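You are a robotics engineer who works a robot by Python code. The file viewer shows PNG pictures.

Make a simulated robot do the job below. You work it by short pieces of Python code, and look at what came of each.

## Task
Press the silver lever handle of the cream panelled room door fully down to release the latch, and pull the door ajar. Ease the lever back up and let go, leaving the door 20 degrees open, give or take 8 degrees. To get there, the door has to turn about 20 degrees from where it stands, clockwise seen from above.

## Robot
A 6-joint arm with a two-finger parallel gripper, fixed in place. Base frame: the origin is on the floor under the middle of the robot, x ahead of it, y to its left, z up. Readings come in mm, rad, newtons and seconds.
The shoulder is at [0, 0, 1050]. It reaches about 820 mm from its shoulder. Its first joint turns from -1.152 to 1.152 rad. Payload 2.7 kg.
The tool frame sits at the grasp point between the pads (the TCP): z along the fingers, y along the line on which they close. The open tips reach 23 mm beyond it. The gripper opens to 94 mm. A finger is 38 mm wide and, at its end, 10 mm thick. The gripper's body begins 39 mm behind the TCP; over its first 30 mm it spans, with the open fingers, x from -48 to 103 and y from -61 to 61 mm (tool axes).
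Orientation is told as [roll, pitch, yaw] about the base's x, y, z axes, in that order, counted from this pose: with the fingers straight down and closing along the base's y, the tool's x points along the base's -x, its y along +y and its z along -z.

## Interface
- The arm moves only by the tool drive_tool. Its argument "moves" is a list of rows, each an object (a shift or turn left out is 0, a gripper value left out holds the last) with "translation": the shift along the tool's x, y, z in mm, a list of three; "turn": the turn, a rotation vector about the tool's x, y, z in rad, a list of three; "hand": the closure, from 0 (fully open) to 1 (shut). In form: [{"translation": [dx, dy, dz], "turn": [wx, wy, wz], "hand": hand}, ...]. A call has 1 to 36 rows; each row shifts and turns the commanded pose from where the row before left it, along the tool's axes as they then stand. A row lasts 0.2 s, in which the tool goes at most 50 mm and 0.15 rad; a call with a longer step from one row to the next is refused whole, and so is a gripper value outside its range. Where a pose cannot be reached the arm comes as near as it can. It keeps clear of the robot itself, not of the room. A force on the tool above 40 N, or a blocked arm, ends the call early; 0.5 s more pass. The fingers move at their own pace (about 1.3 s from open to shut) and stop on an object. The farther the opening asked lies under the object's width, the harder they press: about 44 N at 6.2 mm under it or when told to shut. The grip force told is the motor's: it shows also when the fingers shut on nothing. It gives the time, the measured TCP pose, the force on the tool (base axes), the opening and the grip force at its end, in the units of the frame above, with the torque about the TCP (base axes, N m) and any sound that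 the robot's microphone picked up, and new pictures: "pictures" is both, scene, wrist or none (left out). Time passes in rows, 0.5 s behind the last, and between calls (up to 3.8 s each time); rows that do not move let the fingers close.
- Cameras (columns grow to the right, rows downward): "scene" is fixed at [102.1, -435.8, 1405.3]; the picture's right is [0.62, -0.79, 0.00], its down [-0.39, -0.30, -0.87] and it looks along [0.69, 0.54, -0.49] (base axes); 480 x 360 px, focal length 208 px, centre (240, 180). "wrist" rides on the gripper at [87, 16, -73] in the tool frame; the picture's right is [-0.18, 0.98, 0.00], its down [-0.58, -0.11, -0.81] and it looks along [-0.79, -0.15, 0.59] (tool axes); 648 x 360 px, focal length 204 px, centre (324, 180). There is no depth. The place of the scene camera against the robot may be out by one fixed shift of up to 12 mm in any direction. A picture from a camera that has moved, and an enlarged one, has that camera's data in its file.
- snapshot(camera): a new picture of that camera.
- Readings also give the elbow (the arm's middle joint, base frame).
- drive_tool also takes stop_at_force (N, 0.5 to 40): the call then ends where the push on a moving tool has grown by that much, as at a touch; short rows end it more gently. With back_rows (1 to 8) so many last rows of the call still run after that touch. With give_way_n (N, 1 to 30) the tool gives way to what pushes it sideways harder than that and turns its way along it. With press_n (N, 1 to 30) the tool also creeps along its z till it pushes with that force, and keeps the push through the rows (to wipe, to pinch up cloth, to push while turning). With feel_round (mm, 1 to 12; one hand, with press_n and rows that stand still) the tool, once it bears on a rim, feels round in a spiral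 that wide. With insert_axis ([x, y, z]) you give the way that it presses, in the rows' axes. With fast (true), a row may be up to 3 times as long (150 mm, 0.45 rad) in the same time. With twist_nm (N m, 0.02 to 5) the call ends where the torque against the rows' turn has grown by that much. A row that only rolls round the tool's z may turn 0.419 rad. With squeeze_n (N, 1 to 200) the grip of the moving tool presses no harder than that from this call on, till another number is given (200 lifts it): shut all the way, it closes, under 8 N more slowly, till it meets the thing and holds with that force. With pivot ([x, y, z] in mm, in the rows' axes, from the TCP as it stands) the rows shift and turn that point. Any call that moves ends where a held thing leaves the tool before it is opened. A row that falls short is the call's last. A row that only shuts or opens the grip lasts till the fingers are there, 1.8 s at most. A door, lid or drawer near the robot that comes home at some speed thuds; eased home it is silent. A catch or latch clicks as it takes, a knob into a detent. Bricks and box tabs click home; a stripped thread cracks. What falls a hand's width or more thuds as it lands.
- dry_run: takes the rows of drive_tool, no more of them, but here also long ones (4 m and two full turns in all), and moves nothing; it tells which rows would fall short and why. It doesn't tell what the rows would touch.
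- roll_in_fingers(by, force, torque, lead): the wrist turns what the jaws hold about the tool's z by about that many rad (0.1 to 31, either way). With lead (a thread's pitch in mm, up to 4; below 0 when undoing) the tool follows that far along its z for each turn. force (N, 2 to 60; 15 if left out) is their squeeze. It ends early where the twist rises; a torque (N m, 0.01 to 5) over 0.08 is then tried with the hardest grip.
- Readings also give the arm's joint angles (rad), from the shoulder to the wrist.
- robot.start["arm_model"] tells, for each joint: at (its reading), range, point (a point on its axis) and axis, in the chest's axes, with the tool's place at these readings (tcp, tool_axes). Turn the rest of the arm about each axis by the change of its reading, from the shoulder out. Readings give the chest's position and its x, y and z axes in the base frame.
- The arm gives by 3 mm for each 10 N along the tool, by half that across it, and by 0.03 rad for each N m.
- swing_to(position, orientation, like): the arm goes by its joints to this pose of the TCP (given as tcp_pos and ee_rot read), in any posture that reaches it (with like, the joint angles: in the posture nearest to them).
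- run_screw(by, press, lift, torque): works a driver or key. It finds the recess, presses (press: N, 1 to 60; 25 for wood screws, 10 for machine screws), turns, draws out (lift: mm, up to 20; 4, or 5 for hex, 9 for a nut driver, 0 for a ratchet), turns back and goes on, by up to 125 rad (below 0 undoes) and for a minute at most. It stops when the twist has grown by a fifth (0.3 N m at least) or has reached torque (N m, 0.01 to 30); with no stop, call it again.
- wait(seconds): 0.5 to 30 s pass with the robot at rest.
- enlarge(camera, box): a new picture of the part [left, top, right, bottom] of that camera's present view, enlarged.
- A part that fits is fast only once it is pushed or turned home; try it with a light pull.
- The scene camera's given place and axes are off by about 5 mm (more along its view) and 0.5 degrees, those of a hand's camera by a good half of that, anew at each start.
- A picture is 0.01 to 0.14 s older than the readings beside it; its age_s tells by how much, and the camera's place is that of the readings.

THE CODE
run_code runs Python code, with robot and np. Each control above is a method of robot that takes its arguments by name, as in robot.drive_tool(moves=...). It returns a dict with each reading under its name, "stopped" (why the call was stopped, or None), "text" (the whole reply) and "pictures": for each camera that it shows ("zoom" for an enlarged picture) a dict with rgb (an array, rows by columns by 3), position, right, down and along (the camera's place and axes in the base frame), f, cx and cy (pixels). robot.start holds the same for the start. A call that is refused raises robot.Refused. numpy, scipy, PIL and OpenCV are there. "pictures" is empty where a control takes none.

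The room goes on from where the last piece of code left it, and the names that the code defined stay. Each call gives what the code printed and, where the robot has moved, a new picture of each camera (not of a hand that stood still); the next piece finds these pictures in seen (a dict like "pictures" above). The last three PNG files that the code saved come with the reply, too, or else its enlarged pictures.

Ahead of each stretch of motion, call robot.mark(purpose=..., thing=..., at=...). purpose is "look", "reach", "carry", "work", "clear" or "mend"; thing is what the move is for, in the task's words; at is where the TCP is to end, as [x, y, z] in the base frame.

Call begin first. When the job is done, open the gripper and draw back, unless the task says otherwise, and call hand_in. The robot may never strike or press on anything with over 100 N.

Request:
begin()

```text
The code runs in /workdir/runs/start0.
clock: 0.0
tcp_pos: [206.0, -261.4, 1212.6]
ee_rot: [-0.001, 0.001, -0.001]
contact_force: [0.0, 0.0, 0.4]
torque: [-0.01, 0.02, 0.03]
gripper_width: 94.1
grip_force: 0.0
joint angles: [0.754, -0.063, 0.0, 1.677, 0.0, 1.525, -0.752]
elbow: [4.8, -5.6, 1374.8]
chest position: [0.3, 0.3, 1049.9]
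chest axes: [[1.0, -0.0002, 0.0], [0.0002, 1.0, 0.0], [0.0, 0.0, 1.0]]
at 0 s; pictures: scene, wrist
```

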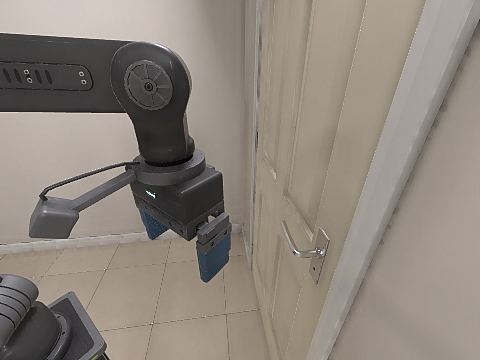

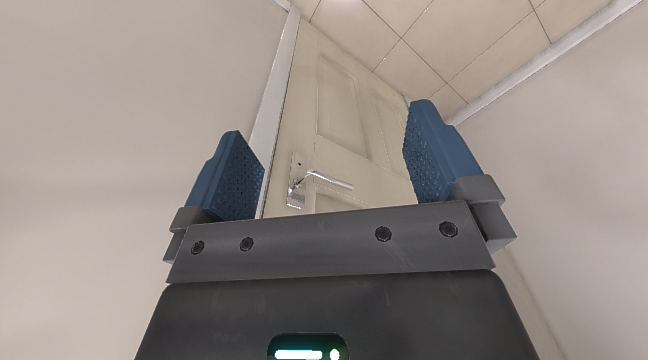

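```python
import numpy as np, cv2
from PIL import Image
s=robot.start
print(s.keys())
print(s['arm_model'])
for k,p in s['pictures'].items():
    print(k,{a:b for a,b in p.items() if a!='rgb'})
zs=robot.enlarge(camera='scene',box=[265,205,355,295])
zw=robot.enlarge(camera='wrist',box=[270,135,378,225])
for z,n in ((zs,'zs'),(zw,'zw')):
    print(z['pictures'].keys())
    p=z['pictures']['zoom']
    print({a:b for a,b in p.items() if a!='rgb'},p['rgb'].shape)
    Image.fromarray(p['rgb']).save(n+'.png')
```

```text
dict_keys(['stopped', 'text', 'clock', 'tcp_pos', 'ee_rot', 'contact_force', 'torque', 'gripper_width', 'grip_force', 'joint angles', 'elbow', 'chest position', 'chest axes', 'pictures', 'arm_model'])
{'at': [0.75363, -0.06266, 0.0, 1.67813, 0.0, 1.52629, -0.75154], 'range': [[-1.11701, 1.11701], [-1.46608, 2.05949], [0.0, 0.0], [0.03491, 2.56563], [-2.86234, 2.86234], [-2.00713, 2.00713], [-3.00197, 3.00197]], 'point': [[0.0, 0.0, -117.0], [0.0, 0.0, 0.0], [-4.4, 4.1, 95.8], [5.9, -5.6, 321.1], [81.5, -76.4, 344.8], [206.7, -260.6, 335.0], [206.7, -260.6, 270.0]], 'axis': [[0.0, 0.0, -1.0], [0.6842, 0.7293, 0.0], [0.0, 0.0, 0.0], [0.6842, 0.7293, 0.0], [0.7285, -0.6836, -0.0446], [0.6842, 0.7293, 0.0], [-0.0001, 0.0001, -1.0]], 'slides': [False, False, False, False, False, False, False], 'tcp': [206.7, -260.6, 163.0], 'tool_axes': [[-1.0, 0.002, 0.0001], [0.002, 1.0, 0.0001], [-0.0001, 0.0001, -1.0]]}
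scene {'position': array([ 102.1, -435.8, 1405.3]), 'right': array([ 0.6153, -0.7883,  0.    ]), 'down': array([-0.3852, -0.3007, -0.8725]), 'along': array([ 0.6878,  0.5369, -0.4887]), 'f': 207.6, 'cx': 240.0, 'cy': 180.0, 'age_s': 0.021}
wrist {'position': array([ 119.5, -244.2, 1286.4]), 'right': array([ 1.849e-01,  9.828e-01, -1.000e-04]), 'down': array([ 0.5811, -0.1092,  0.8065]), 'along': array([ 0.7926, -0.1492, -0.5913]), 'f': 203.5, 'cx': 324.0, 'cy': 180.0, 'age_s': 0.035}
dict_keys(['zoom'])
{'position': array([ 102.1, -435.8, 1405.3]), 'right': array([ 0.6153, -0.7883,  0.    ]), 'down': array([-0.3852, -0.3007, -0.8725]), 'along': array([ 0.6878,  0.5369, -0.4887]), 'f': 830.2, 'cx': -40.0, 'cy': -100.0, 'age_s': 0.021} (360, 480, 3)
dict_keys(['zoom'])
{'position': array([ 119.5, -244.2, 1286.4]), 'right': array([ 1.849e-01,  9.828e-01, -1.000e-04]), 'down': array([ 0.5811, -0.1092,  0.8065]), 'along': array([ 0.7926, -0.1492, -0.5913]), 'f': 813.9, 'cx': 324.0, 'cy': 180.0, 'age_s': 0.035} (360, 648, 3)
at 0 s; pictures: zs.png, zw.png
```

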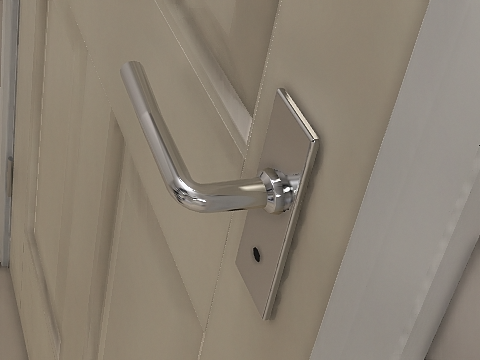

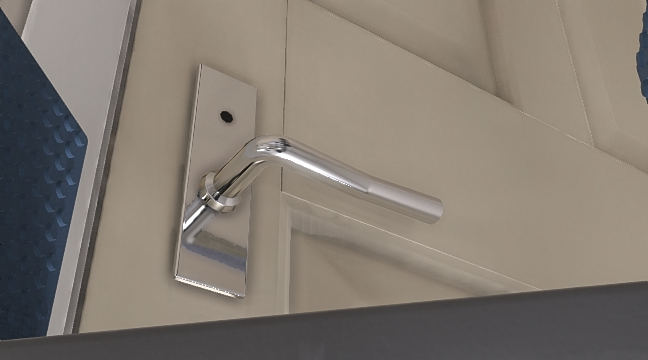

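```python
ZS=zs['pictures']['zoom']; ZW=zw['pictures']['zoom']
S0=s['pictures']['scene']; W0=s['pictures']['wrist']
def ray(p,u,v):
    d=np.array(p['along'])+np.array(p['right'])*(u-p['cx'])/p['f']+np.array(p['down'])*(v-p['cy'])/p['f']
    return np.array(p['position'],float),d/np.linalg.norm(d)
def tri(*obs):
    A=np.zeros((3,3));b=np.zeros(3);R=[]
    for p,u,v in obs:
        o,d=ray(p,u,v);M=np.eye(3)-np.outer(d,d);A+=M;b+=M@o;R.append((o,M))
    x=np.linalg.solve(A,b)
    return x,[round(float(np.linalg.norm(M@(x-o))),1) for o,M in R]
def proj(p,X):
    d=np.array(X,float)-p['position']
    z=d@p['along']
    return np.array([p['cx']+p['f']*(d@p['right'])/z,p['cy']+p['f']*(d@p['down'])/z])
def plane(p,u,v,n,c):
    o,d=ray(p,u,v);n=np.array(n,float)
    t=(c-n@o)/(n@d);return o+t*d
np.set_printoptions(precision=3,suppress=True)
for n,a,b in [('key',(256,254),(227,117)),('tip',(131,66),(440,210)),('elbow',(187,197),(267,146)),('collar',(274,191),(217,192)),('pl top hinge side',(278,89),(246,297)),('pl top latch',(315,140),(175,278)),('pl bot latch',(265,319),(200,64)),('pl bot hinge',(236,262),(257,88))]:
    print(n,*tri((ZS,*a),(ZW,*b)))
def up(p,name,k=2):
    im=cv2.resize(p['rgb'],None,fx=k,fy=k,interpolation=cv2.INTER_CUBIC);Image.fromarray(im).save(name)
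def zoom(cam,box,name=None,k=2):
    p=robot.enlarge(camera=cam,box=box)['pictures']['zoom']
    if name: up(p,name,k)
    return p
A=zoom('scene',[200,180,440,360],'a.png')
B=zoom('scene',[220,0,460,180],'b.png')
C=zoom('wrist',[250,0,466,120],'c.png')
for p in (A,B,C): print(p['f'],p['cx'],p['cy'])
```

```text
key [ 480.329 -371.246  964.013] [2.1, 2.1]
tip [ 539.766 -249.696 1008.498] [2.7, 2.7]
elbow [ 443.516 -334.516 1021.242] [2.4, 2.4]
collar [ 478.869 -372.392 1021.091] [2.3, 2.3]
pl top hinge side [ 497.369 -357.468 1078.598] [1.4, 1.4]
pl top latch [ 467.961 -387.097 1080.375] [1.7, 1.7]
pl bot latch [ 468.16  -387.655  928.627] [2.5, 2.5]
pl bot hinge [ 496.085 -358.067  928.715] [2.6, 2.6]
415.1 80.0 0.0
415.1 40.0 360.0
610.5 222.0 540.0
at 0 s; pictures: a.png, b.png, c.png
```

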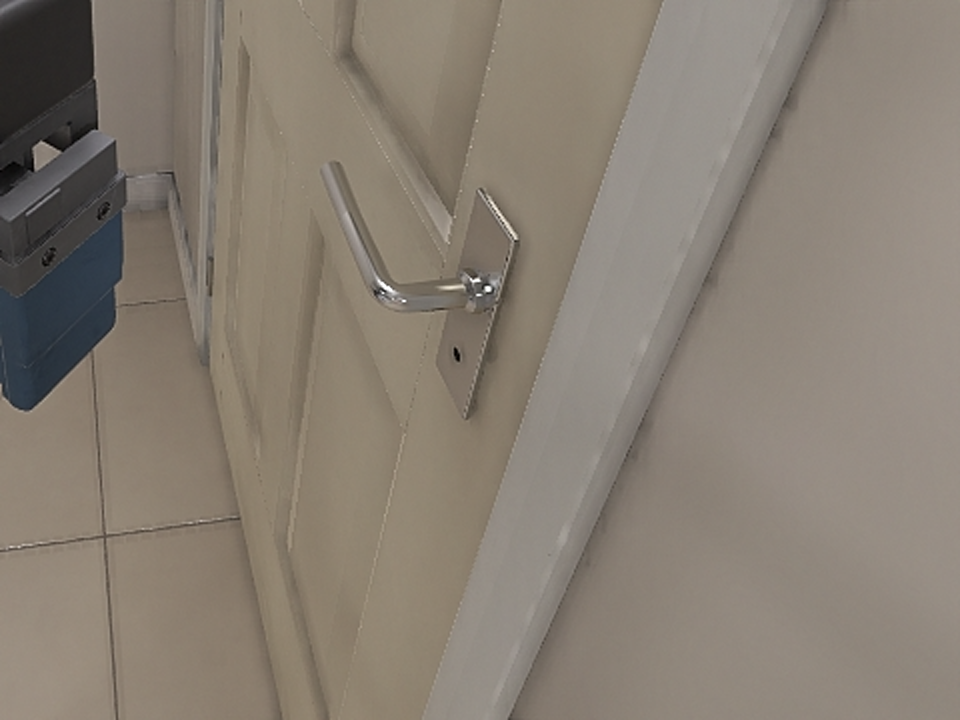

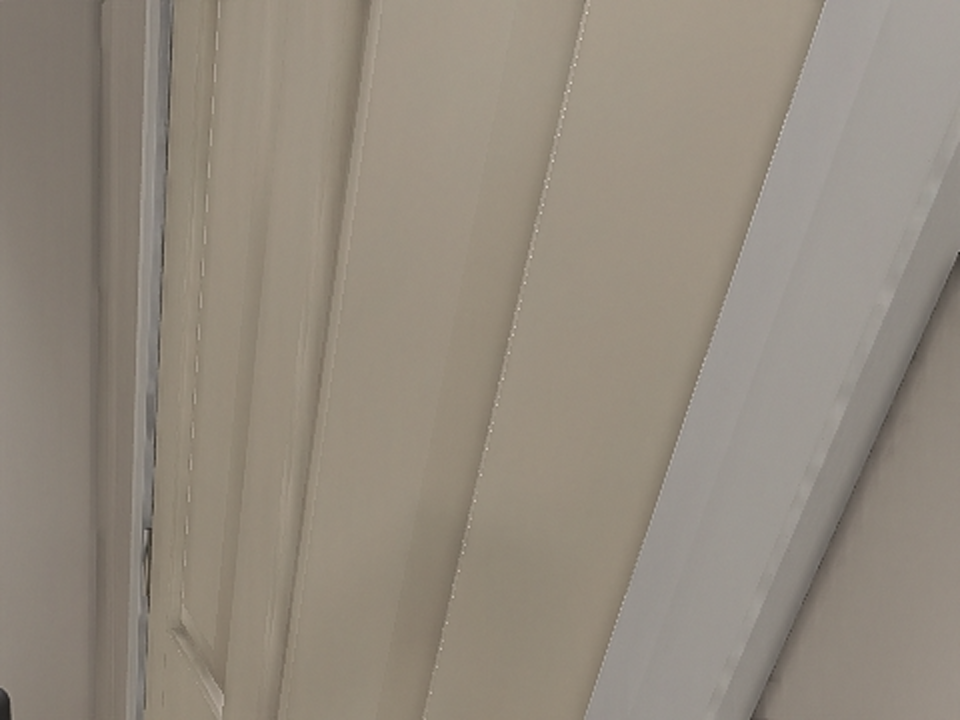

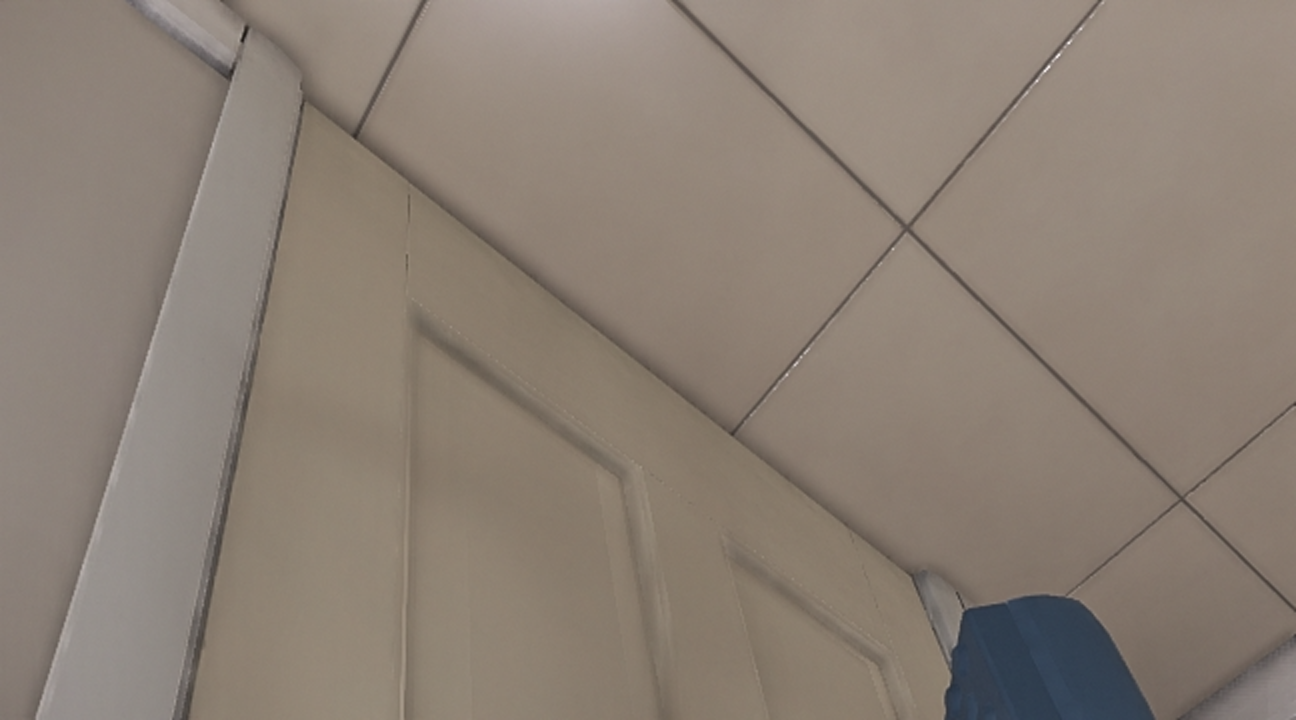

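```python
for z in (0,8):
    print('z',z)
    P=[plane(C,u/2,v/2,[0,0,1],z) for u,v in [(303,99),(356,138),(735,435),(914,577)]]
    for p in P: print(p)
    d=P[-1]-P[0];print(np.degrees(np.arctan2(d[1],d[0])),np.linalg.norm(d))
    P=[plane(A,u/2,v/2,[0,0,1],z) for u,v in [(282,718),(241,518),(210,368)]]
    for p in P: print(p)
    d=P[-1]-P[0];print(np.degrees(np.arctan2(d[1],d[0])),np.linalg.norm(d))
print('tiles')
P=[plane(C,u/2,v/2,[0,0,1],0) for u,v in [(675,0),(908,229),(1183,499),(735,434),(1101,2)]]
for p in P: print(p)
d=P[2]-P[0];print(np.degrees(np.arctan2(d[1],d[0])))
d=P[4]-P[3];print(np.degrees(np.arctan2(d[1],d[0])))
P=[plane(A,u/2,v/2,[0,0,1],0) for u,v in [(104,536),(117,718),(92,355),(240,518),(0,550)]]
for p in P: print(p)
d=P[2]-P[1];print(np.degrees(np.arctan2(d[1],d[0])))
d=P[4]-P[3];print(np.degrees(np.arctan2(d[1],d[0])))
D=zoom('scene',[225,110,305,170],'a.png')
E=zoom('scene',[215,225,295,285],'b.png')
F=zoom('wrist',[430,180,648,360],'c.png')
```

```text
z 0
[ 435.446 -425.812    0.   ]
[ 470.336 -388.141    0.   ]
[789.275 -63.744   0.   ]
[989.167 137.57    0.   ]
45.495514217220475 789.9408698527552
[ 605.179 -253.824    0.   ]
[792.429 -65.303   0.   ]
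[991.576 135.876   0.   ]
45.24379043455633 548.7885905672046
z 8
[ 433.481 -424.683    8.   ]
[ 468.154 -387.246    8.   ]
[785.109 -64.866   8.   ]
[983.759 135.196   8.   ]
45.495514217220475 785.0283022541685
[ 602.315 -254.86     8.   ]
[788.499 -67.412   8.   ]
[986.513 132.622   8.   ]
45.24379043455634 545.6644827435813
tiles
[ 428.691 -112.744    0.   ]
[630.132  90.815   0.   ]
[947.966 412.233   0.   ]
[788.239 -63.748   0.   ]
[493.605 225.631   0.   ]
45.31283065116244
135.51554391973315
[633.224  93.097   0.   ]
[466.954 -76.735   0.   ]
[872.902 335.326   0.   ]
[791.421 -64.011   0.   ]
[515.796 209.217   0.   ]
45.42813408687361
135.25022688428322
at 0 s; pictures: a.png, b.png, c.png
```

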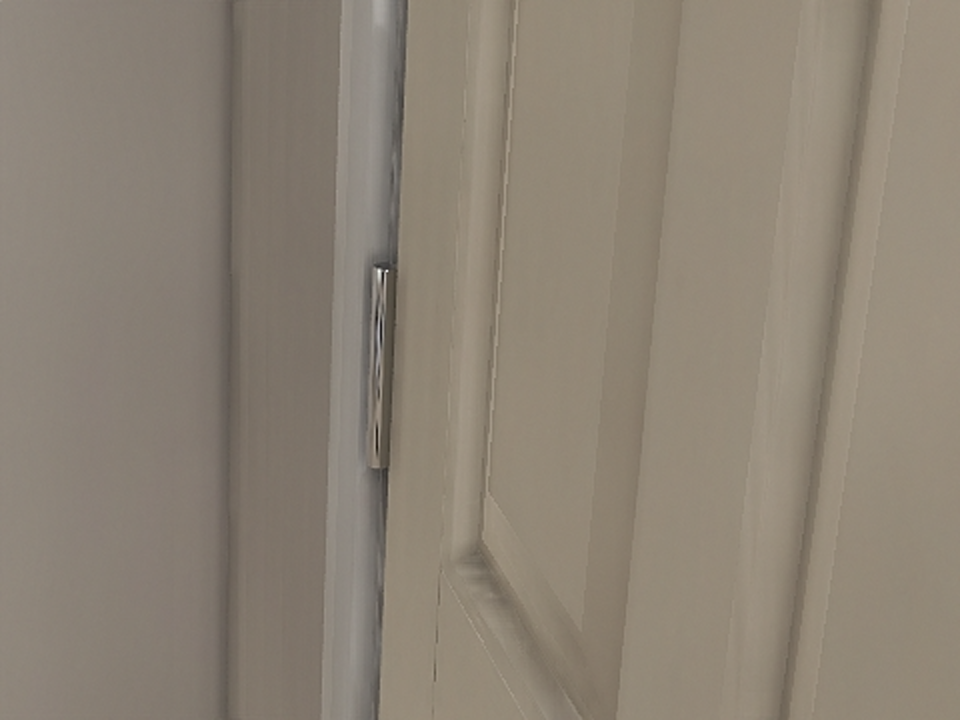

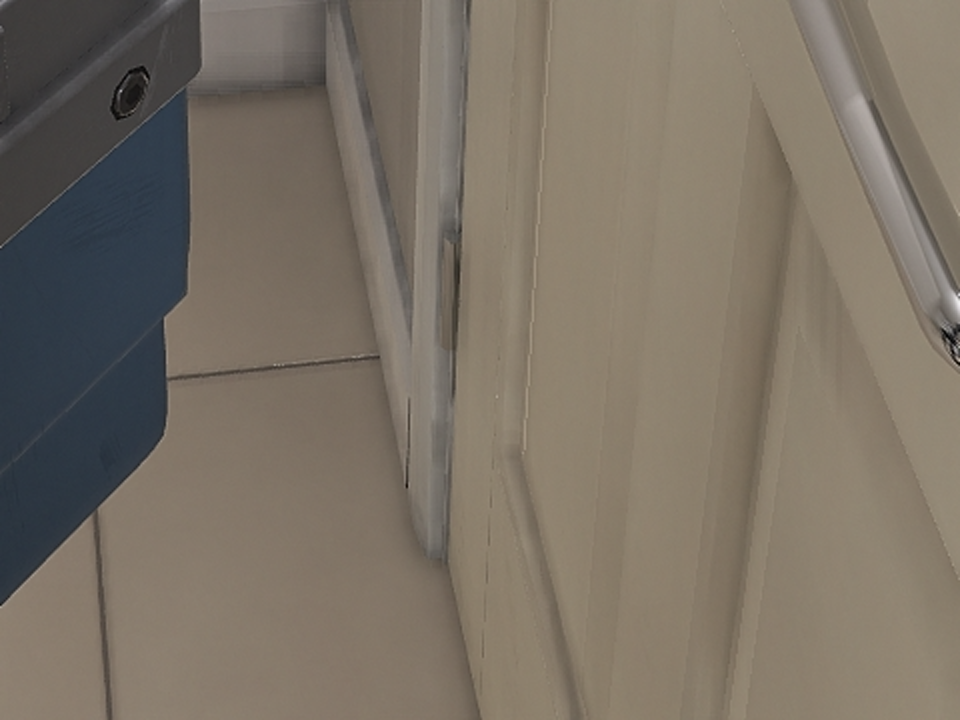

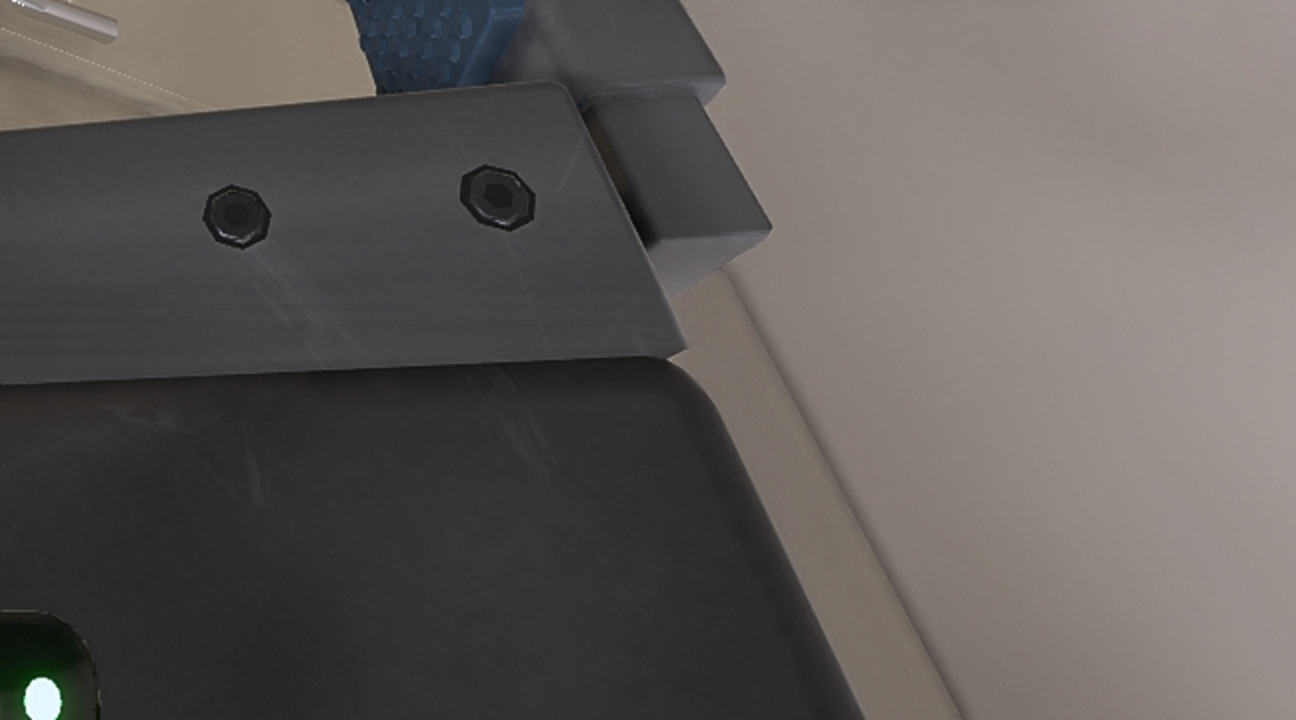

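```python
from scipy.spatial.transform import Rotation as Rot
from scipy.optimize import least_squares
am=s['arm_model']; chest=np.array([0,0,1050.])
def fk(q,pts=False):
    R=np.eye(3);t=np.zeros(3);P=[]
    for i in range(7):
        a=np.array(am['axis'][i],float);p=np.array(am['point'][i],float)
        P.append(R@p+t+chest)
        if np.linalg.norm(a)<.5: continue
        Ri=Rot.from_rotvec(a/np.linalg.norm(a)*(q[i]-am['at'][i])).as_matrix()
        t=t+R@(p-Ri@p);R=R@Ri
    X=R@np.array(am['tcp'])+t+chest;M=R@np.array(am['tool_axes']).T
    return (X,M,P) if pts else (X,M)
idx=[0,1,3,4,5,6]
lo=np.array(am['range'])[idx,0];hi=np.array(am['range'])[idx,1]
def ik(X,M,q0):
    def f(v):
        q=np.zeros(7);q[idx]=v;x,m=fk(q)
        return np.r_[x-X,300*Rot.from_matrix(m@M.T).as_rotvec()]
    r=least_squares(f,np.clip(np.array(q0)[idx],lo+1e-4,hi-1e-4),bounds=(lo,hi))
    q=np.zeros(7);q[idx]=r.x;return q,np.linalg.norm(r.fun)
th=np.radians(45.4);U=np.array([np.cos(th),np.sin(th),0]);N=np.array([np.sin(th),-np.cos(th),0]);Z=np.array([0,0,1.])
def W(u,n,z): return u*U+n*N+z*Z
def UNZ(X): return np.array([X@U,X@N,X[2]])
SP=W(71,553,1021);H=W(788,601,0)
def pose(lev,door,sg,r=75,back=0):
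    M=np.c_[sg*U,sg*Z,N]
    Rl=Rot.from_rotvec(-N*np.radians(lev)).as_matrix()
    X=SP+Rl@(U*r)-back*N;M=Rl@M
    Rd=Rot.from_rotvec(-Z*np.radians(door)).as_matrix()
    return H+Rd@(X-H),Rd@M
print(pose(40,0,1)[0])
rng=np.random.default_rng(0)
for sg in (1,-1):
    sols=[]
    for k in range(25):
        q,e=ik(*pose(0,0,sg,back=90),np.r_[.5,.5,0,1.8,rng.uniform(-2.8,2.8),rng.uniform(-2,2),rng.uniform(-3,3)])
        if e<.5 and not any(np.abs(q-a).max()<.05 for a in sols): sols.append(q)
    for q in sols:
        print('sg',sg,q)
        for a in [(0,0,0),(20,0,0),(45,0,0),(45,5,0),(45,10,0),(45,20,0),(0,20,0),(0,20,80)]:
            q,e=ik(*pose(a[0],a[1],sg,back=a[2]),q);print('   ',a,q,round(e,1))
G1=zoom('scene',[270,212,337,262],'a.png')
G2=zoom('wrist',[280,155,370,205],'b.png')
```

```text
[ 483.944 -296.829  972.791]
sg 1 [ 0.455  0.523  0.     2.315 -2.804  1.284 -1.67 ]
    (0, 0, 0) [ 0.527  0.663  0.     1.994 -2.859  1.103 -1.701] 0.0
    (20, 0, 0) [ 0.532  0.729  0.     1.986 -2.862  1.159 -2.034] 2.9
    (45, 0, 0) [ 0.552  0.797  0.     1.982 -2.862  1.218 -2.454] 12.0
    (45, 5, 0) [ 0.483  0.732  0.     2.184 -2.749  1.361 -2.442] 0.0
    (45, 10, 0) [ 0.333  0.687  0.     2.342 -2.518  1.479 -2.422] 0.0
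    (45, 20, 0) [-0.132  0.65   0.     2.489 -1.882  1.57  -2.359] 0.0
    (0, 20, 0) [-0.158  0.488  0.     2.451 -1.851  1.514 -1.765] 0.0
    (0, 20, 80) [-0.462  0.473  0.     2.488 -1.552  1.574 -1.751] 0.0
sg 1 [ 0.193  0.535  0.     2.167  0.633 -1.208  1.316]
    (0, 0, 0) [ 0.311  0.673  0.     1.863  0.551 -1.038  1.268] 0.0
    (20, 0, 0) [ 0.319  0.738  0.     1.863  0.523 -1.091  0.962] 0.0
    (45, 0, 0) [ 0.355  0.804  0.     1.875  0.466 -1.152  0.584] 0.0
    (45, 5, 0) [ 0.247  0.744  0.     2.024  0.653 -1.268  0.561] 0.0
    (45, 10, 0) [ 0.11   0.705  0.     2.127  0.867 -1.366  0.551] 0.0
    (45, 20, 0) [-0.218  0.68   0.     2.186  1.354 -1.51   0.516] 0.0
    (0, 20, 0) [-0.23   0.518  0.     2.145  1.381 -1.473  1.101] 0.0
    (0, 20, 80) [-0.457  0.505  0.     2.174  1.583 -1.577  1.108] 0.0
sg -1 [ 0.455  0.523  0.     2.315 -2.804  1.284  1.472]
    (0, 0, 0) [ 0.527  0.663  0.     1.994 -2.86   1.103  1.441] 0.0
    (20, 0, 0) [ 0.532  0.729  0.     1.986 -2.862  1.159  1.108] 2.9
    (45, 0, 0) [ 0.552  0.797  0.     1.982 -2.862  1.218  0.688] 12.0
    (45, 5, 0) [ 0.483  0.732  0.     2.184 -2.749  1.361  0.7  ] 0.0
    (45, 10, 0) [ 0.333  0.687  0.     2.342 -2.518  1.479  0.72 ] 0.0
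    (45, 20, 0) [-0.132  0.649  0.     2.489 -1.882  1.57   0.783] 0.0
    (0, 20, 0) [-0.158  0.488  0.     2.451 -1.851  1.514  1.376] 0.0
    (0, 20, 80) [-0.462  0.473  0.     2.488 -1.552  1.574  1.39 ] 0.0
sg -1 [ 0.193  0.535  0.     2.167  0.632 -1.208 -1.825]
    (0, 0, 0) [ 0.311  0.673  0.     1.863  0.551 -1.038 -1.873] 0.0
    (20, 0, 0) [ 0.319  0.738  0.     1.863  0.523 -1.091 -2.18 ] 0.0
    (45, 0, 0) [ 0.355  0.804  0.     1.875  0.466 -1.152 -2.558] 0.0
    (45, 5, 0) [ 0.247  0.744  0.     2.024  0.653 -1.269 -2.58 ] 0.0
    (45, 10, 0) [ 0.11   0.705  0.     2.127  0.867 -1.366 -2.591] 0.0
    (45, 20, 0) [-0.218  0.68   0.     2.186  1.354 -1.51  -2.626] 0.0
    (0, 20, 0) [-0.23   0.518  0.     2.145  1.381 -1.473 -2.04 ] 0.0
    (0, 20, 80) [-0.457  0.505  0.     2.174  1.583 -1.577 -2.034] 0.0
at 0 s; pictures: a.png, b.png
```

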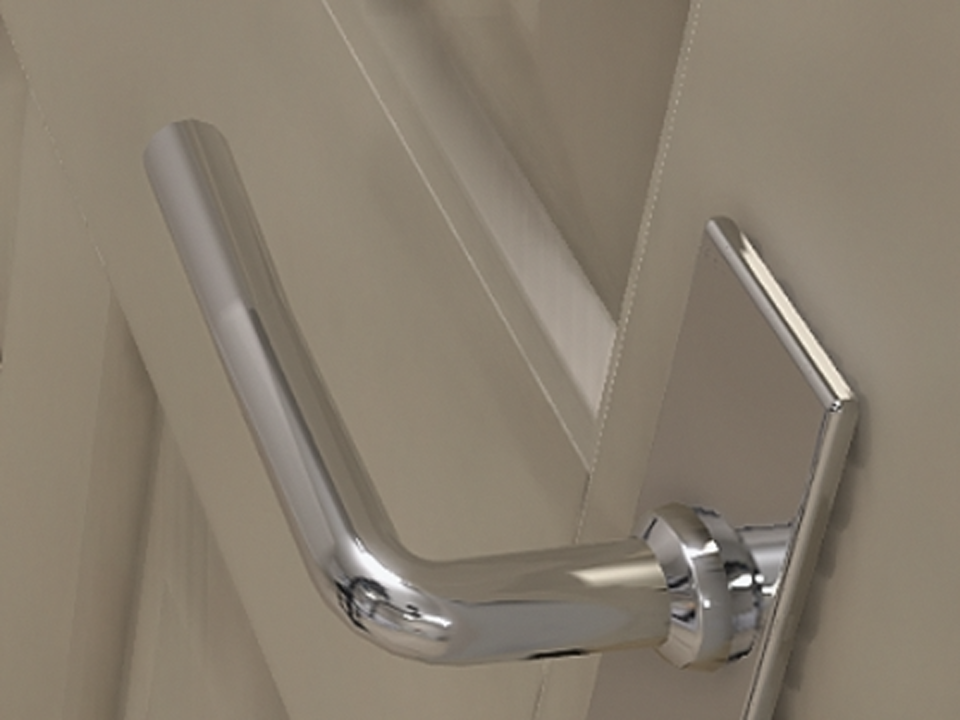

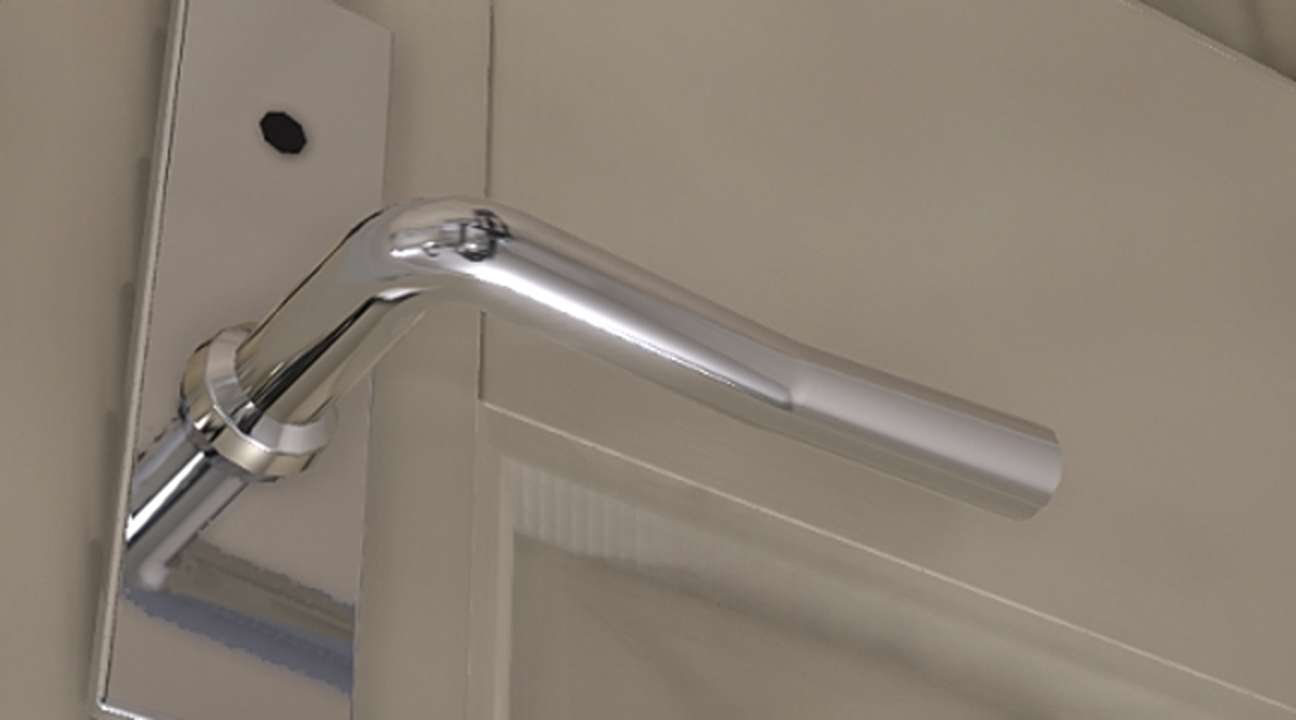

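```python
for n,a,b in [('kink',(252,322),(785,390)),('tip',(185,150),(1035,473)),('start',(355,555),(490,255)),('collar',(712,590),(255,402)),('neck',(445,612),(392,255))]:
    x,e=tri((G1,a[0]/2,a[1]/2),(G2,b[0]/2,b[1]/2));print(n,UNZ(x),e)
q0=np.array(s['joint angles']);q1,e=ik(*pose(0,0,-1,r=70,back=80),[0.193,0.535,0,2.167,0.632,-1.208,-1.825])
for t in np.linspace(0,1,11):
    X,M,P=fk(q0+(q1-q0)*t,True)
    print(round(t,1),UNZ(X),'cam',UNZ(X+M@[87,16,-73]),'wrist',UNZ(P[5]))
R0=np.diag([-1.,1,-1])
def rpy(M): return Rot.from_matrix(M@R0.T).as_euler('xyz')
def mat(r): return Rot.from_euler('xyz',r).as_matrix()@R0
print(rpy(pose(0,0,-1)[1]))
```

```text
kink [ 137.38   550.664 1022.218] [1.8, 1.8]
tip [ 195.144  557.818 1011.901] [1.8, 1.8]
start [  83.467  549.747 1021.156] [2.9, 2.9]
collar [  74.675  608.18  1015.682] [2.0, 2.0]
neck [  73.45   561.605 1017.655] [2.8, 2.8]
0.0 [ -40.533  330.487 1213.475] cam [ -90.093  257.02  1286.28 ] wrist [ -40.544  330.012 1385.474]
0.1 [  -9.217  378.15  1177.579] cam [ -73.535  302.307 1234.721] wrist [ -21.322  350.405 1346.895]
0.2 [  24.063  418.605 1145.848] cam [ -51.634  342.938 1187.06 ] wrist [  -0.447  365.212 1307.503]
0.3 [  56.369  451.589 1118.18 ] cam [ -27.277  377.6   1144.314] wrist [  21.302  374.364 1267.815]
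0.4 [  85.266  477.084 1094.245] cam [  -3.315  405.366 1107.049] wrist [  43.164  377.93  1228.334]
0.5 [ 108.998  495.14  1073.666] cam [  17.833  425.572 1075.497] wrist [  64.411  376.112 1189.547]
0.6 [ 126.57   505.77  1056.199] cam [  34.481  437.714 1049.72 ] wrist [  84.377  369.235 1151.916]
0.7 [ 137.758  508.92  1041.848] cam [  45.846  441.394 1029.749] wrist [ 102.469  357.728 1115.873]
0.8 [ 143.059  504.512 1030.891] cam [  52.094  436.342 1015.649] wrist [ 118.184  342.116 1081.809]
0.9 [ 143.601  492.512 1023.79 ] cam [  54.253  422.482 1007.455] wrist [ 131.122  322.991 1050.077]
1.0 [ 141.  473. 1021.] cam [  54.  400. 1005.] wrist [ 140.992  301.    1020.98 ]
[-1.571  0.     0.792]
at 0 s; pictures: none, as the robot has not moved
```

```python
X1,M1=pose(0,0,-1,r=70,back=100)
q1,e=ik(X1,M1,q1)
pts=np.array([[x,y,z] for x in (-19,0,19) for y in (-60,-47,47,60) for z in (23,0,-39)]+[[x,y,-39] for x in (-48,103) for y in (-61,61)])
lev=np.array([W(u,552,1020) for u in range(70,205,5)]+[W(72,n,1020) for n in range(552,606,5)])
m=1e9;mn=0
for t in np.linspace(0,1,41):
    X,M=fk(q0+(q1-q0)*t);Pw=X+pts@M.T
    m=min(m,np.linalg.norm(Pw[:,None]-lev[None],axis=2).min());mn=max(mn,(Pw@N).max())
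print(m,mn)
def show(r):
    print(r['text']);print('UNZ',UNZ(np.array(r['tcp_pos'])),'F',UNZ(np.array(r['contact_force'])),'T',UNZ(np.array(r['torque'])))
if m>35 and mn<570:
    robot.mark(purpose='reach',thing='silver lever handle',at=pose(0,0,-1,r=70)[0].tolist())
    r=robot.swing_to(position=X1.tolist(),orientation=rpy(M1).tolist(),like=q1.tolist());show(r)
```

```text
42.32394578549671 550.000675060741
clock: 4.3
tcp_pos: [420.0, -217.5, 1021.7]
ee_rot: [-1.57, -0.002, 0.793]
contact_force: [0.2, 0.1, 0.1]
torque: [0.02, -0.02, -0.01]
gripper_width: 94.1
grip_force: 0.1
joint angles: [0.188, 0.517, 0.0, 2.21, 0.628, -1.227, -1.81]
elbow: [178.8, -30.8, 1313.6]
chest position: [0.3, 0.3, 1049.9]
chest axes: [[1.0, 0.0, 0.0], [0.0, 1.0, 0.0], [0.0, 0.0, 1.0]]
UNZ [ 140.039  451.769 1021.7  ] F [0.212 0.072 0.1  ] T [-0.     0.028 -0.01 ]
at 4 s; pictures: scene, wrist
```

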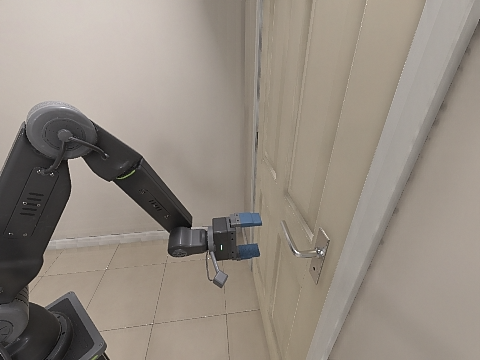

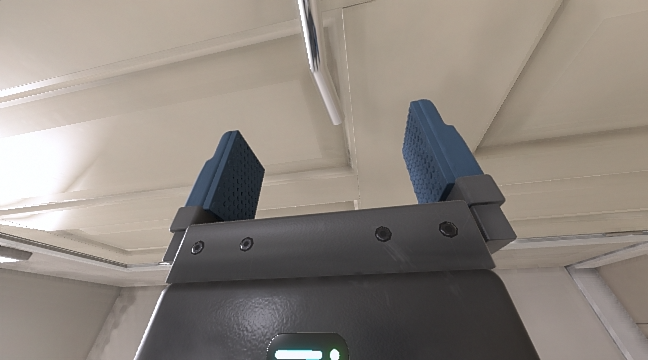

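```python
W1=seen['wrist'];S1=seen['scene']
K1=zoom('wrist',[200,0,443,135],'a.png')
K2=zoom('scene',[200,190,340,295],'b.png')
K3=zoom('wrist',[0,200,180,300],'c.png')
print(UNZ(W1['position']))
```

```text
[  53.57   379.039 1004.9  ]
at 4 s; pictures: a.png, b.png, c.png
```

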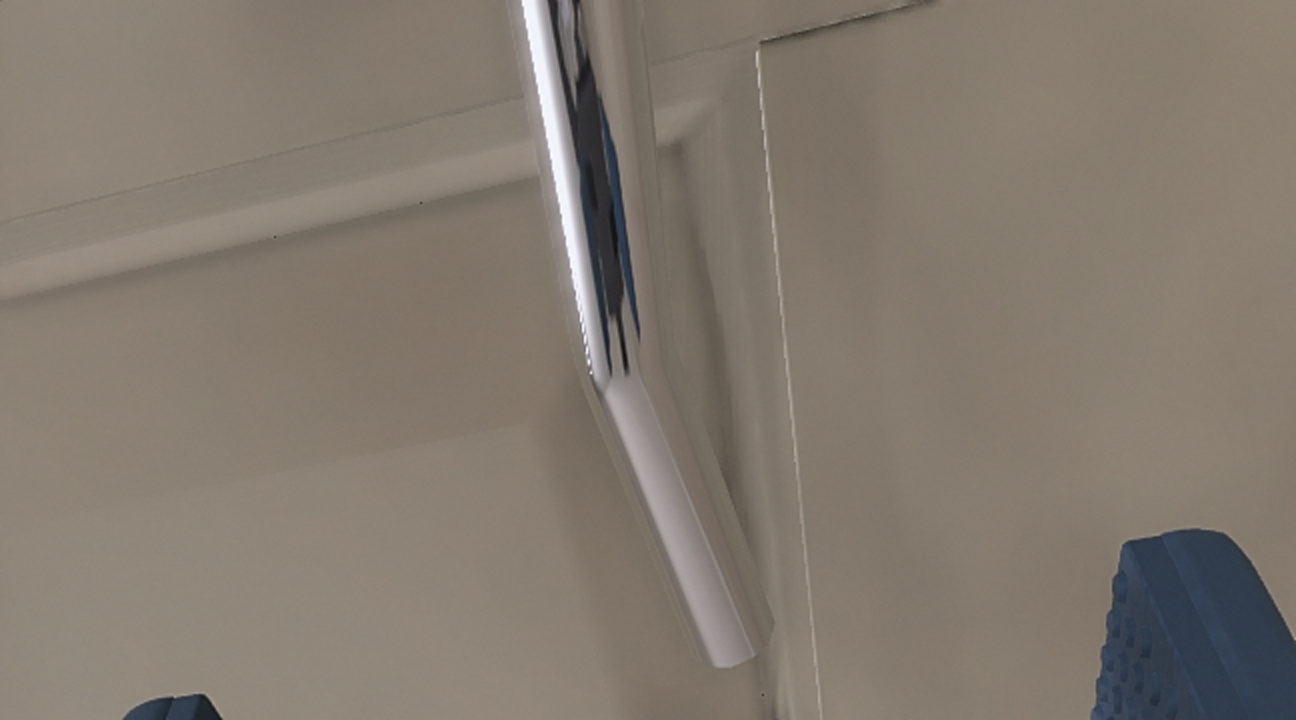

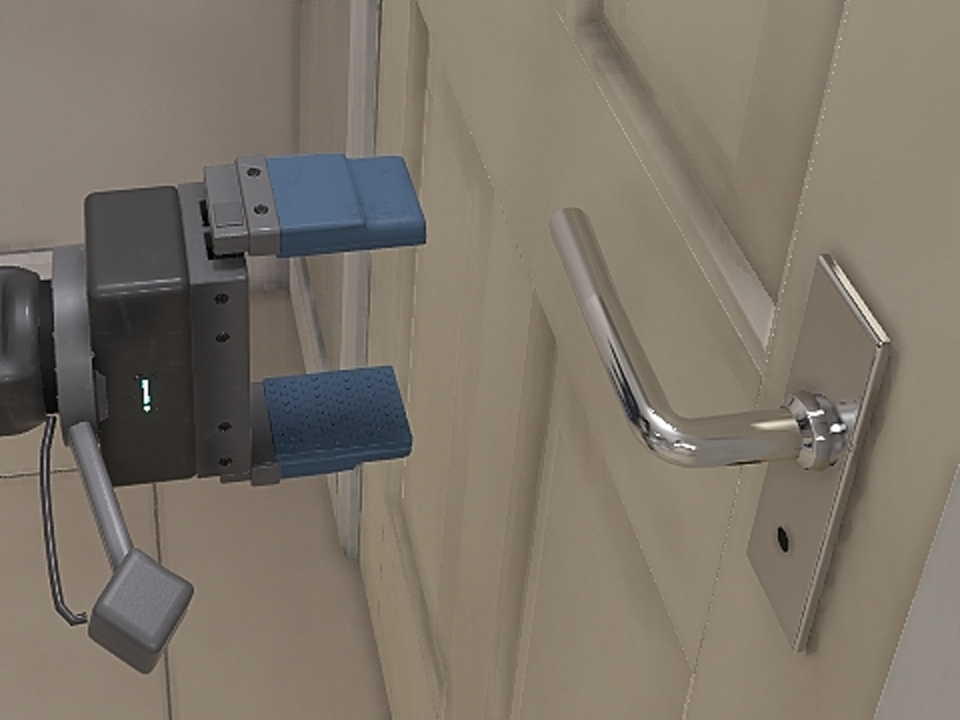

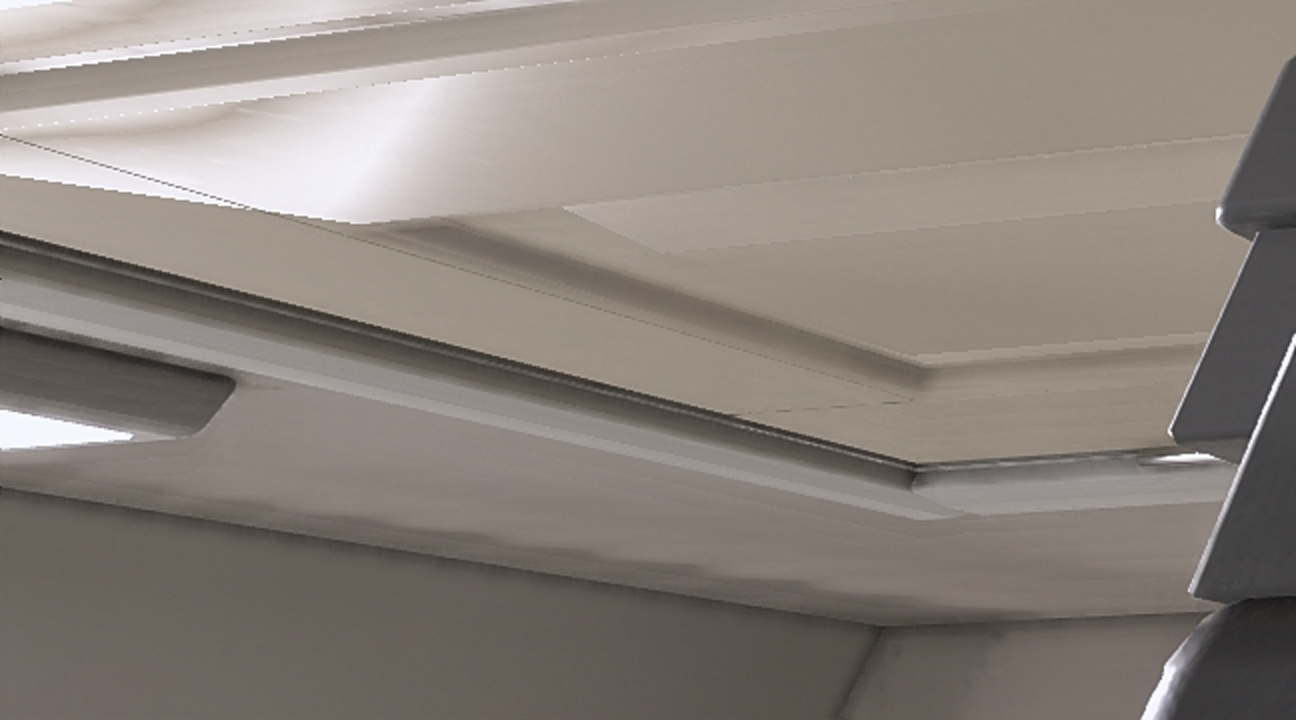

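```python
for n,a,b,c in [('kink',(252,322),(785,390),(628,372)),('tip',(185,150),(1035,473),(736,642)),('panel corner',(590,472),(484,402),(758,43))]:
    x,e=tri((K1,c[0]/2,c[1]/2),(G2,b[0]/2,b[1]/2));print(n,'ww',UNZ(x),e, 'scene resid',proj(G1,x)*2-a)
    x,e=tri((K1,c[0]/2,c[1]/2),(G1,a[0]/2,a[1]/2));print(n,'ws',UNZ(x),e)
for c in [(508,5),(645,5),(578,380),(677,360),(697,657),(774,626)]:
    print(c,UNZ(plane(K1,c[0]/2,c[1]/2,N,552)))
for nn in (598,602,606):
    print(nn,[UNZ(plane(ZW,*c,N,nn)) for c in [(246,297),(175,278),(200,64),(257,88),(227,117)]],UNZ(plane(G2,255/2,402/2,N,nn-3)))
```

```text
kink ww [ 131.872  546.536 1024.52 ] [1.1, 1.1] scene resid [-11.029  25.289]
kink ws [ 134.125  550.237 1025.702] [1.9, 1.9]
tip ww [ 188.46  553.01 1015.17] [0.8, 0.8] scene resid [-11.392  21.144]
tip ws [ 191.902  557.136 1015.897] [1.2, 1.2]
panel corner ww [111.982 604.576 999.711] [1.8, 1.8] scene resid [-11.626  28.91 ]
panel corner ws [ 113.623  608.507 1000.604] [2.9, 2.9]
(508, 5) [  87.708  552.    1030.088]
(645, 5) [  90.822  552.    1013.593]
(578, 380) [ 132.971  552.    1032.727]
(677, 360) [ 132.879  552.    1017.031]
(697, 657) [ 188.739  552.    1022.917]
(774, 626) [ 184.338  552.    1007.388]
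598 [array([  90.095,  598.   , 1081.757]), array([  49.087,  598.   , 1083.203]), array([ 48.162, 598.   , 934.006]), array([ 88.438, 598.   , 933.146]), array([ 69.5 , 598.  , 966.48])] [  67.354  595.    1024.194]
602 [array([  92.205,  602.   , 1079.36 ]), array([  50.716,  602.   , 1080.823]), array([ 49.78 , 602.   , 929.878]), array([ 90.528, 602.   , 929.008]), array([ 71.368, 602.   , 962.732])] [  69.213  599.    1021.095]
606 [array([  94.314,  606.   , 1076.963]), array([  52.345,  606.   , 1078.442]), array([ 51.398, 606.   , 925.75 ]), array([ 92.618, 606.   , 924.869]), array([ 73.237, 606.   , 958.984])] [  71.072  603.    1017.997]
at 4 s; pictures: none, as the robot has not moved
```

```python
SP=W(69.5,553,1021)
def cur(r): return np.array(r['tcp_pos'],float),mat(r['ee_rot'])
def rows_from(P0,poses,hands=None):
    X,M=P0;out=[]
    for i,(X2,M2) in enumerate(poses):
        row={'translation':(M.T@(X2-X)).tolist(),'turn':Rot.from_matrix(M.T@M2).as_rotvec().tolist()}
        if hands is not None and hands[i] is not None: row['hand']=float(hands[i])
        out.append(row);X,M=X2,M2
    return out
def slerp(Ma,Mb,t): return Ma@Rot.from_rotvec(t*Rot.from_matrix(Ma.T@Mb).as_rotvec()).as_matrix()
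def sm(t): t=np.clip(t,0,1);return t*t*(3-2*t)
Xa,Ma=cur(r)
XG=W(158,553,1020.4);MG=Rot.from_rotvec(-N*np.radians(9.5)).as_matrix()@np.c_[-U,-Z,N]
print(UNZ(MG[:,0]))
ps=[];n=9
for t in np.arange(1,n+1)/n:
    d=XG-Xa;dn=(d@N)*N
    ps.append((Xa+dn*sm(t)+(d-dn)*sm(t*1.5),slerp(Ma,MG,sm(t*1.5))))
rows=rows_from((Xa,Ma),ps,[.5]*n)
robot.mark(purpose='reach',thing='silver lever handle',at=XG.tolist())
r=robot.drive_tool(moves=rows);show(r)
L1=zoom('wrist',[200,60,470,210],'a.png')
L2=zoom('scene',[230,195,350,285],'b.png')
```

```text
[-0.986 -0.     0.165]
clock: 6.6
tcp_pos: [507.3, -277.4, 1018.9]
ee_rot: [-1.57, 0.168, 0.792]
contact_force: [-0.3, 0.8, 0.5]
torque: [-0.01, -0.01, 0.01]
gripper_width: 47.5
grip_force: 0.2
joint angles: [0.286, 0.689, 0.0, 1.834, 0.581, -1.035, -2.061]
elbow: [217.2, -64.3, 1277.9]
joints allow a turn about the tool's z of: [5.061, -0.873]
chest position: [0.3, 0.3, 1049.9]
chest axes: [[1.0, 0.0, 0.0], [0.0, 1.0, 0.0], [0.0, 0.0, 1.0]]
UNZ [ 158.686  555.988 1018.9  ] F [ 0.359 -0.775  0.5  ] T [-0.014 -0.     0.01 ]
at 7 s; pictures: scene, wrist, a.png, b.png
```

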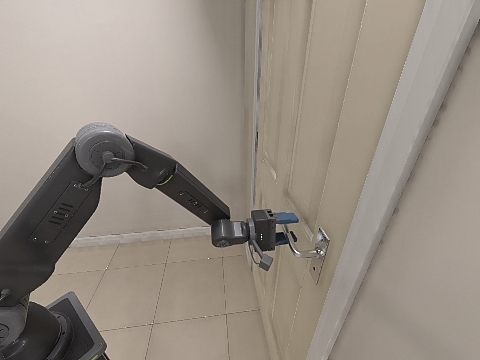

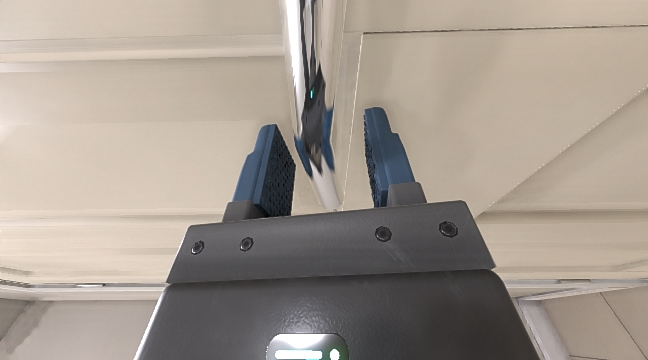

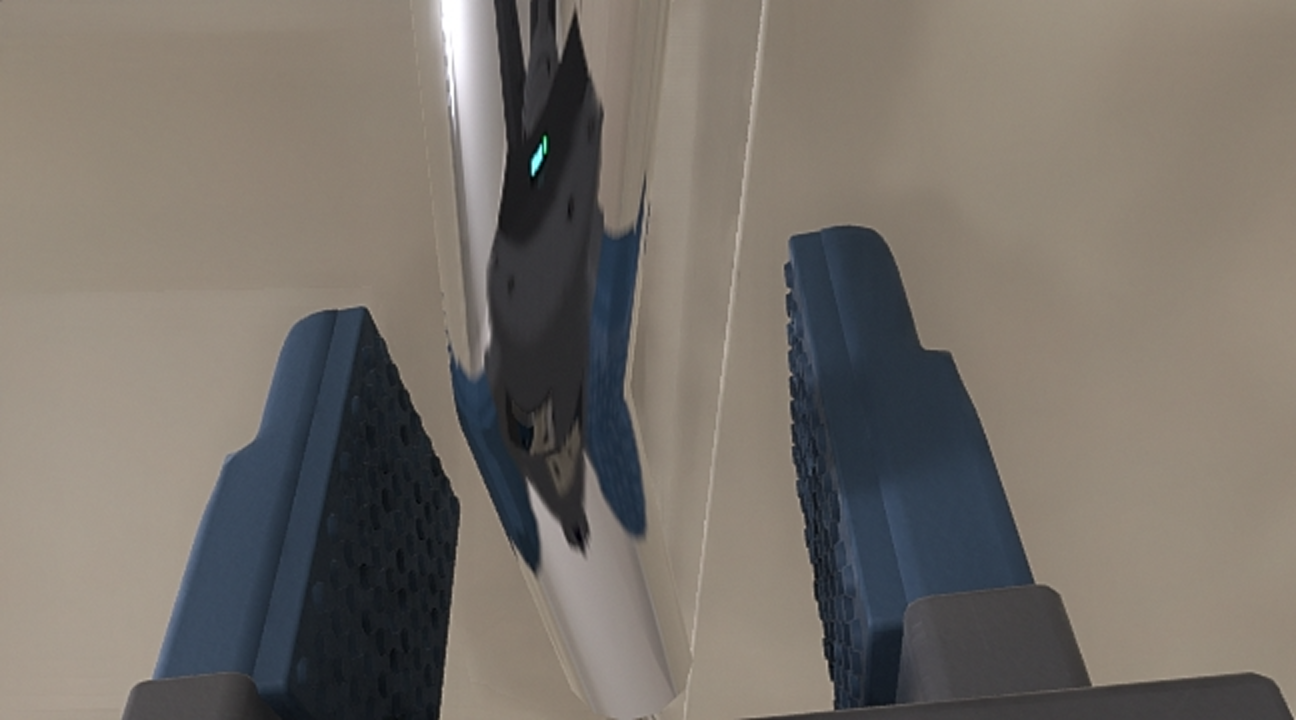

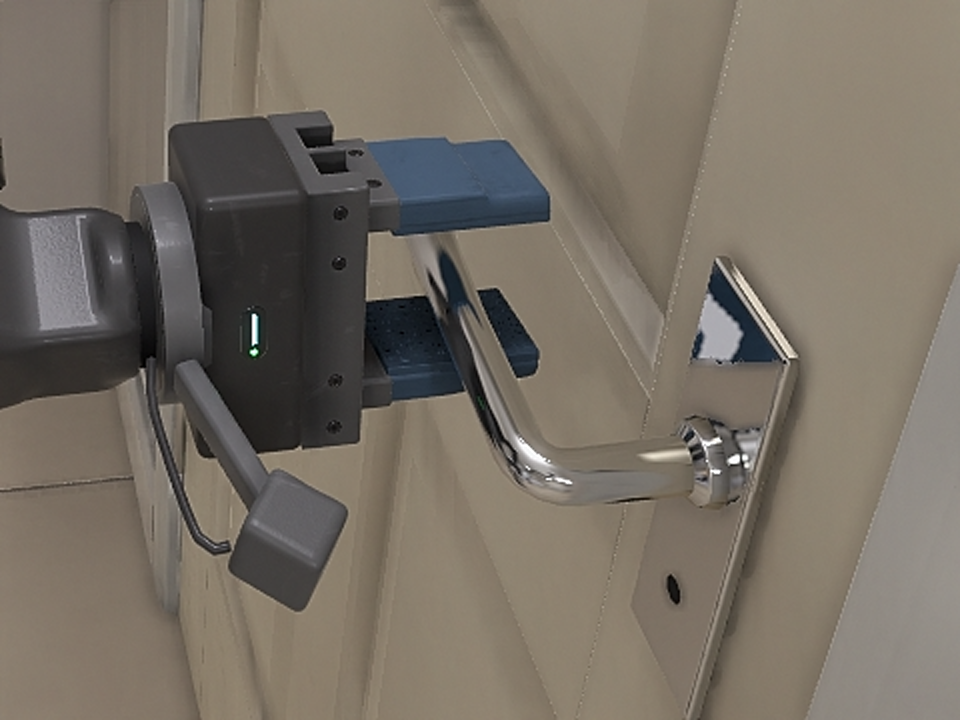

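```python
Xc,Mc=cur(r)
for n,b,c,d in [('kink',(785,390),(628,372),(543,402)),('tip',(1035,473),(736,642),(634,678))]:
    x,e=tri((K1,c[0]/2,c[1]/2),(G2,b[0]/2,b[1]/2),(L1,d[0]/2,d[1]/2));print(n,UNZ(x),e,'tool',Mc.T@(x-Xc))
    x=plane(L1,d[0]/2,d[1]/2,U,x@U);print('   ',UNZ(x),Mc.T@(x-Xc))
x,e=tri((K1,379,21.5),(G2,242,201),(seen['wrist'],362,33));print(UNZ(x),e)
```

```text
kink [ 132.205  547.456 1023.92 ] [1.0, 1.4, 0.8] tool [26.951 -0.514 -8.523]
    [ 132.205  548.035 1023.297] [26.847  0.1   -7.942]
tip [ 188.518  552.629 1014.829] [1.1, 0.8, 0.9] tool [-30.092  -0.972  -3.371]
    [ 188.518  551.927 1014.163] [-30.203  -0.315  -4.073]
[111.384 604.887 999.352] [1.1, 2.6, 1.5]
at 7 s; pictures: none, as the robot has not moved
```

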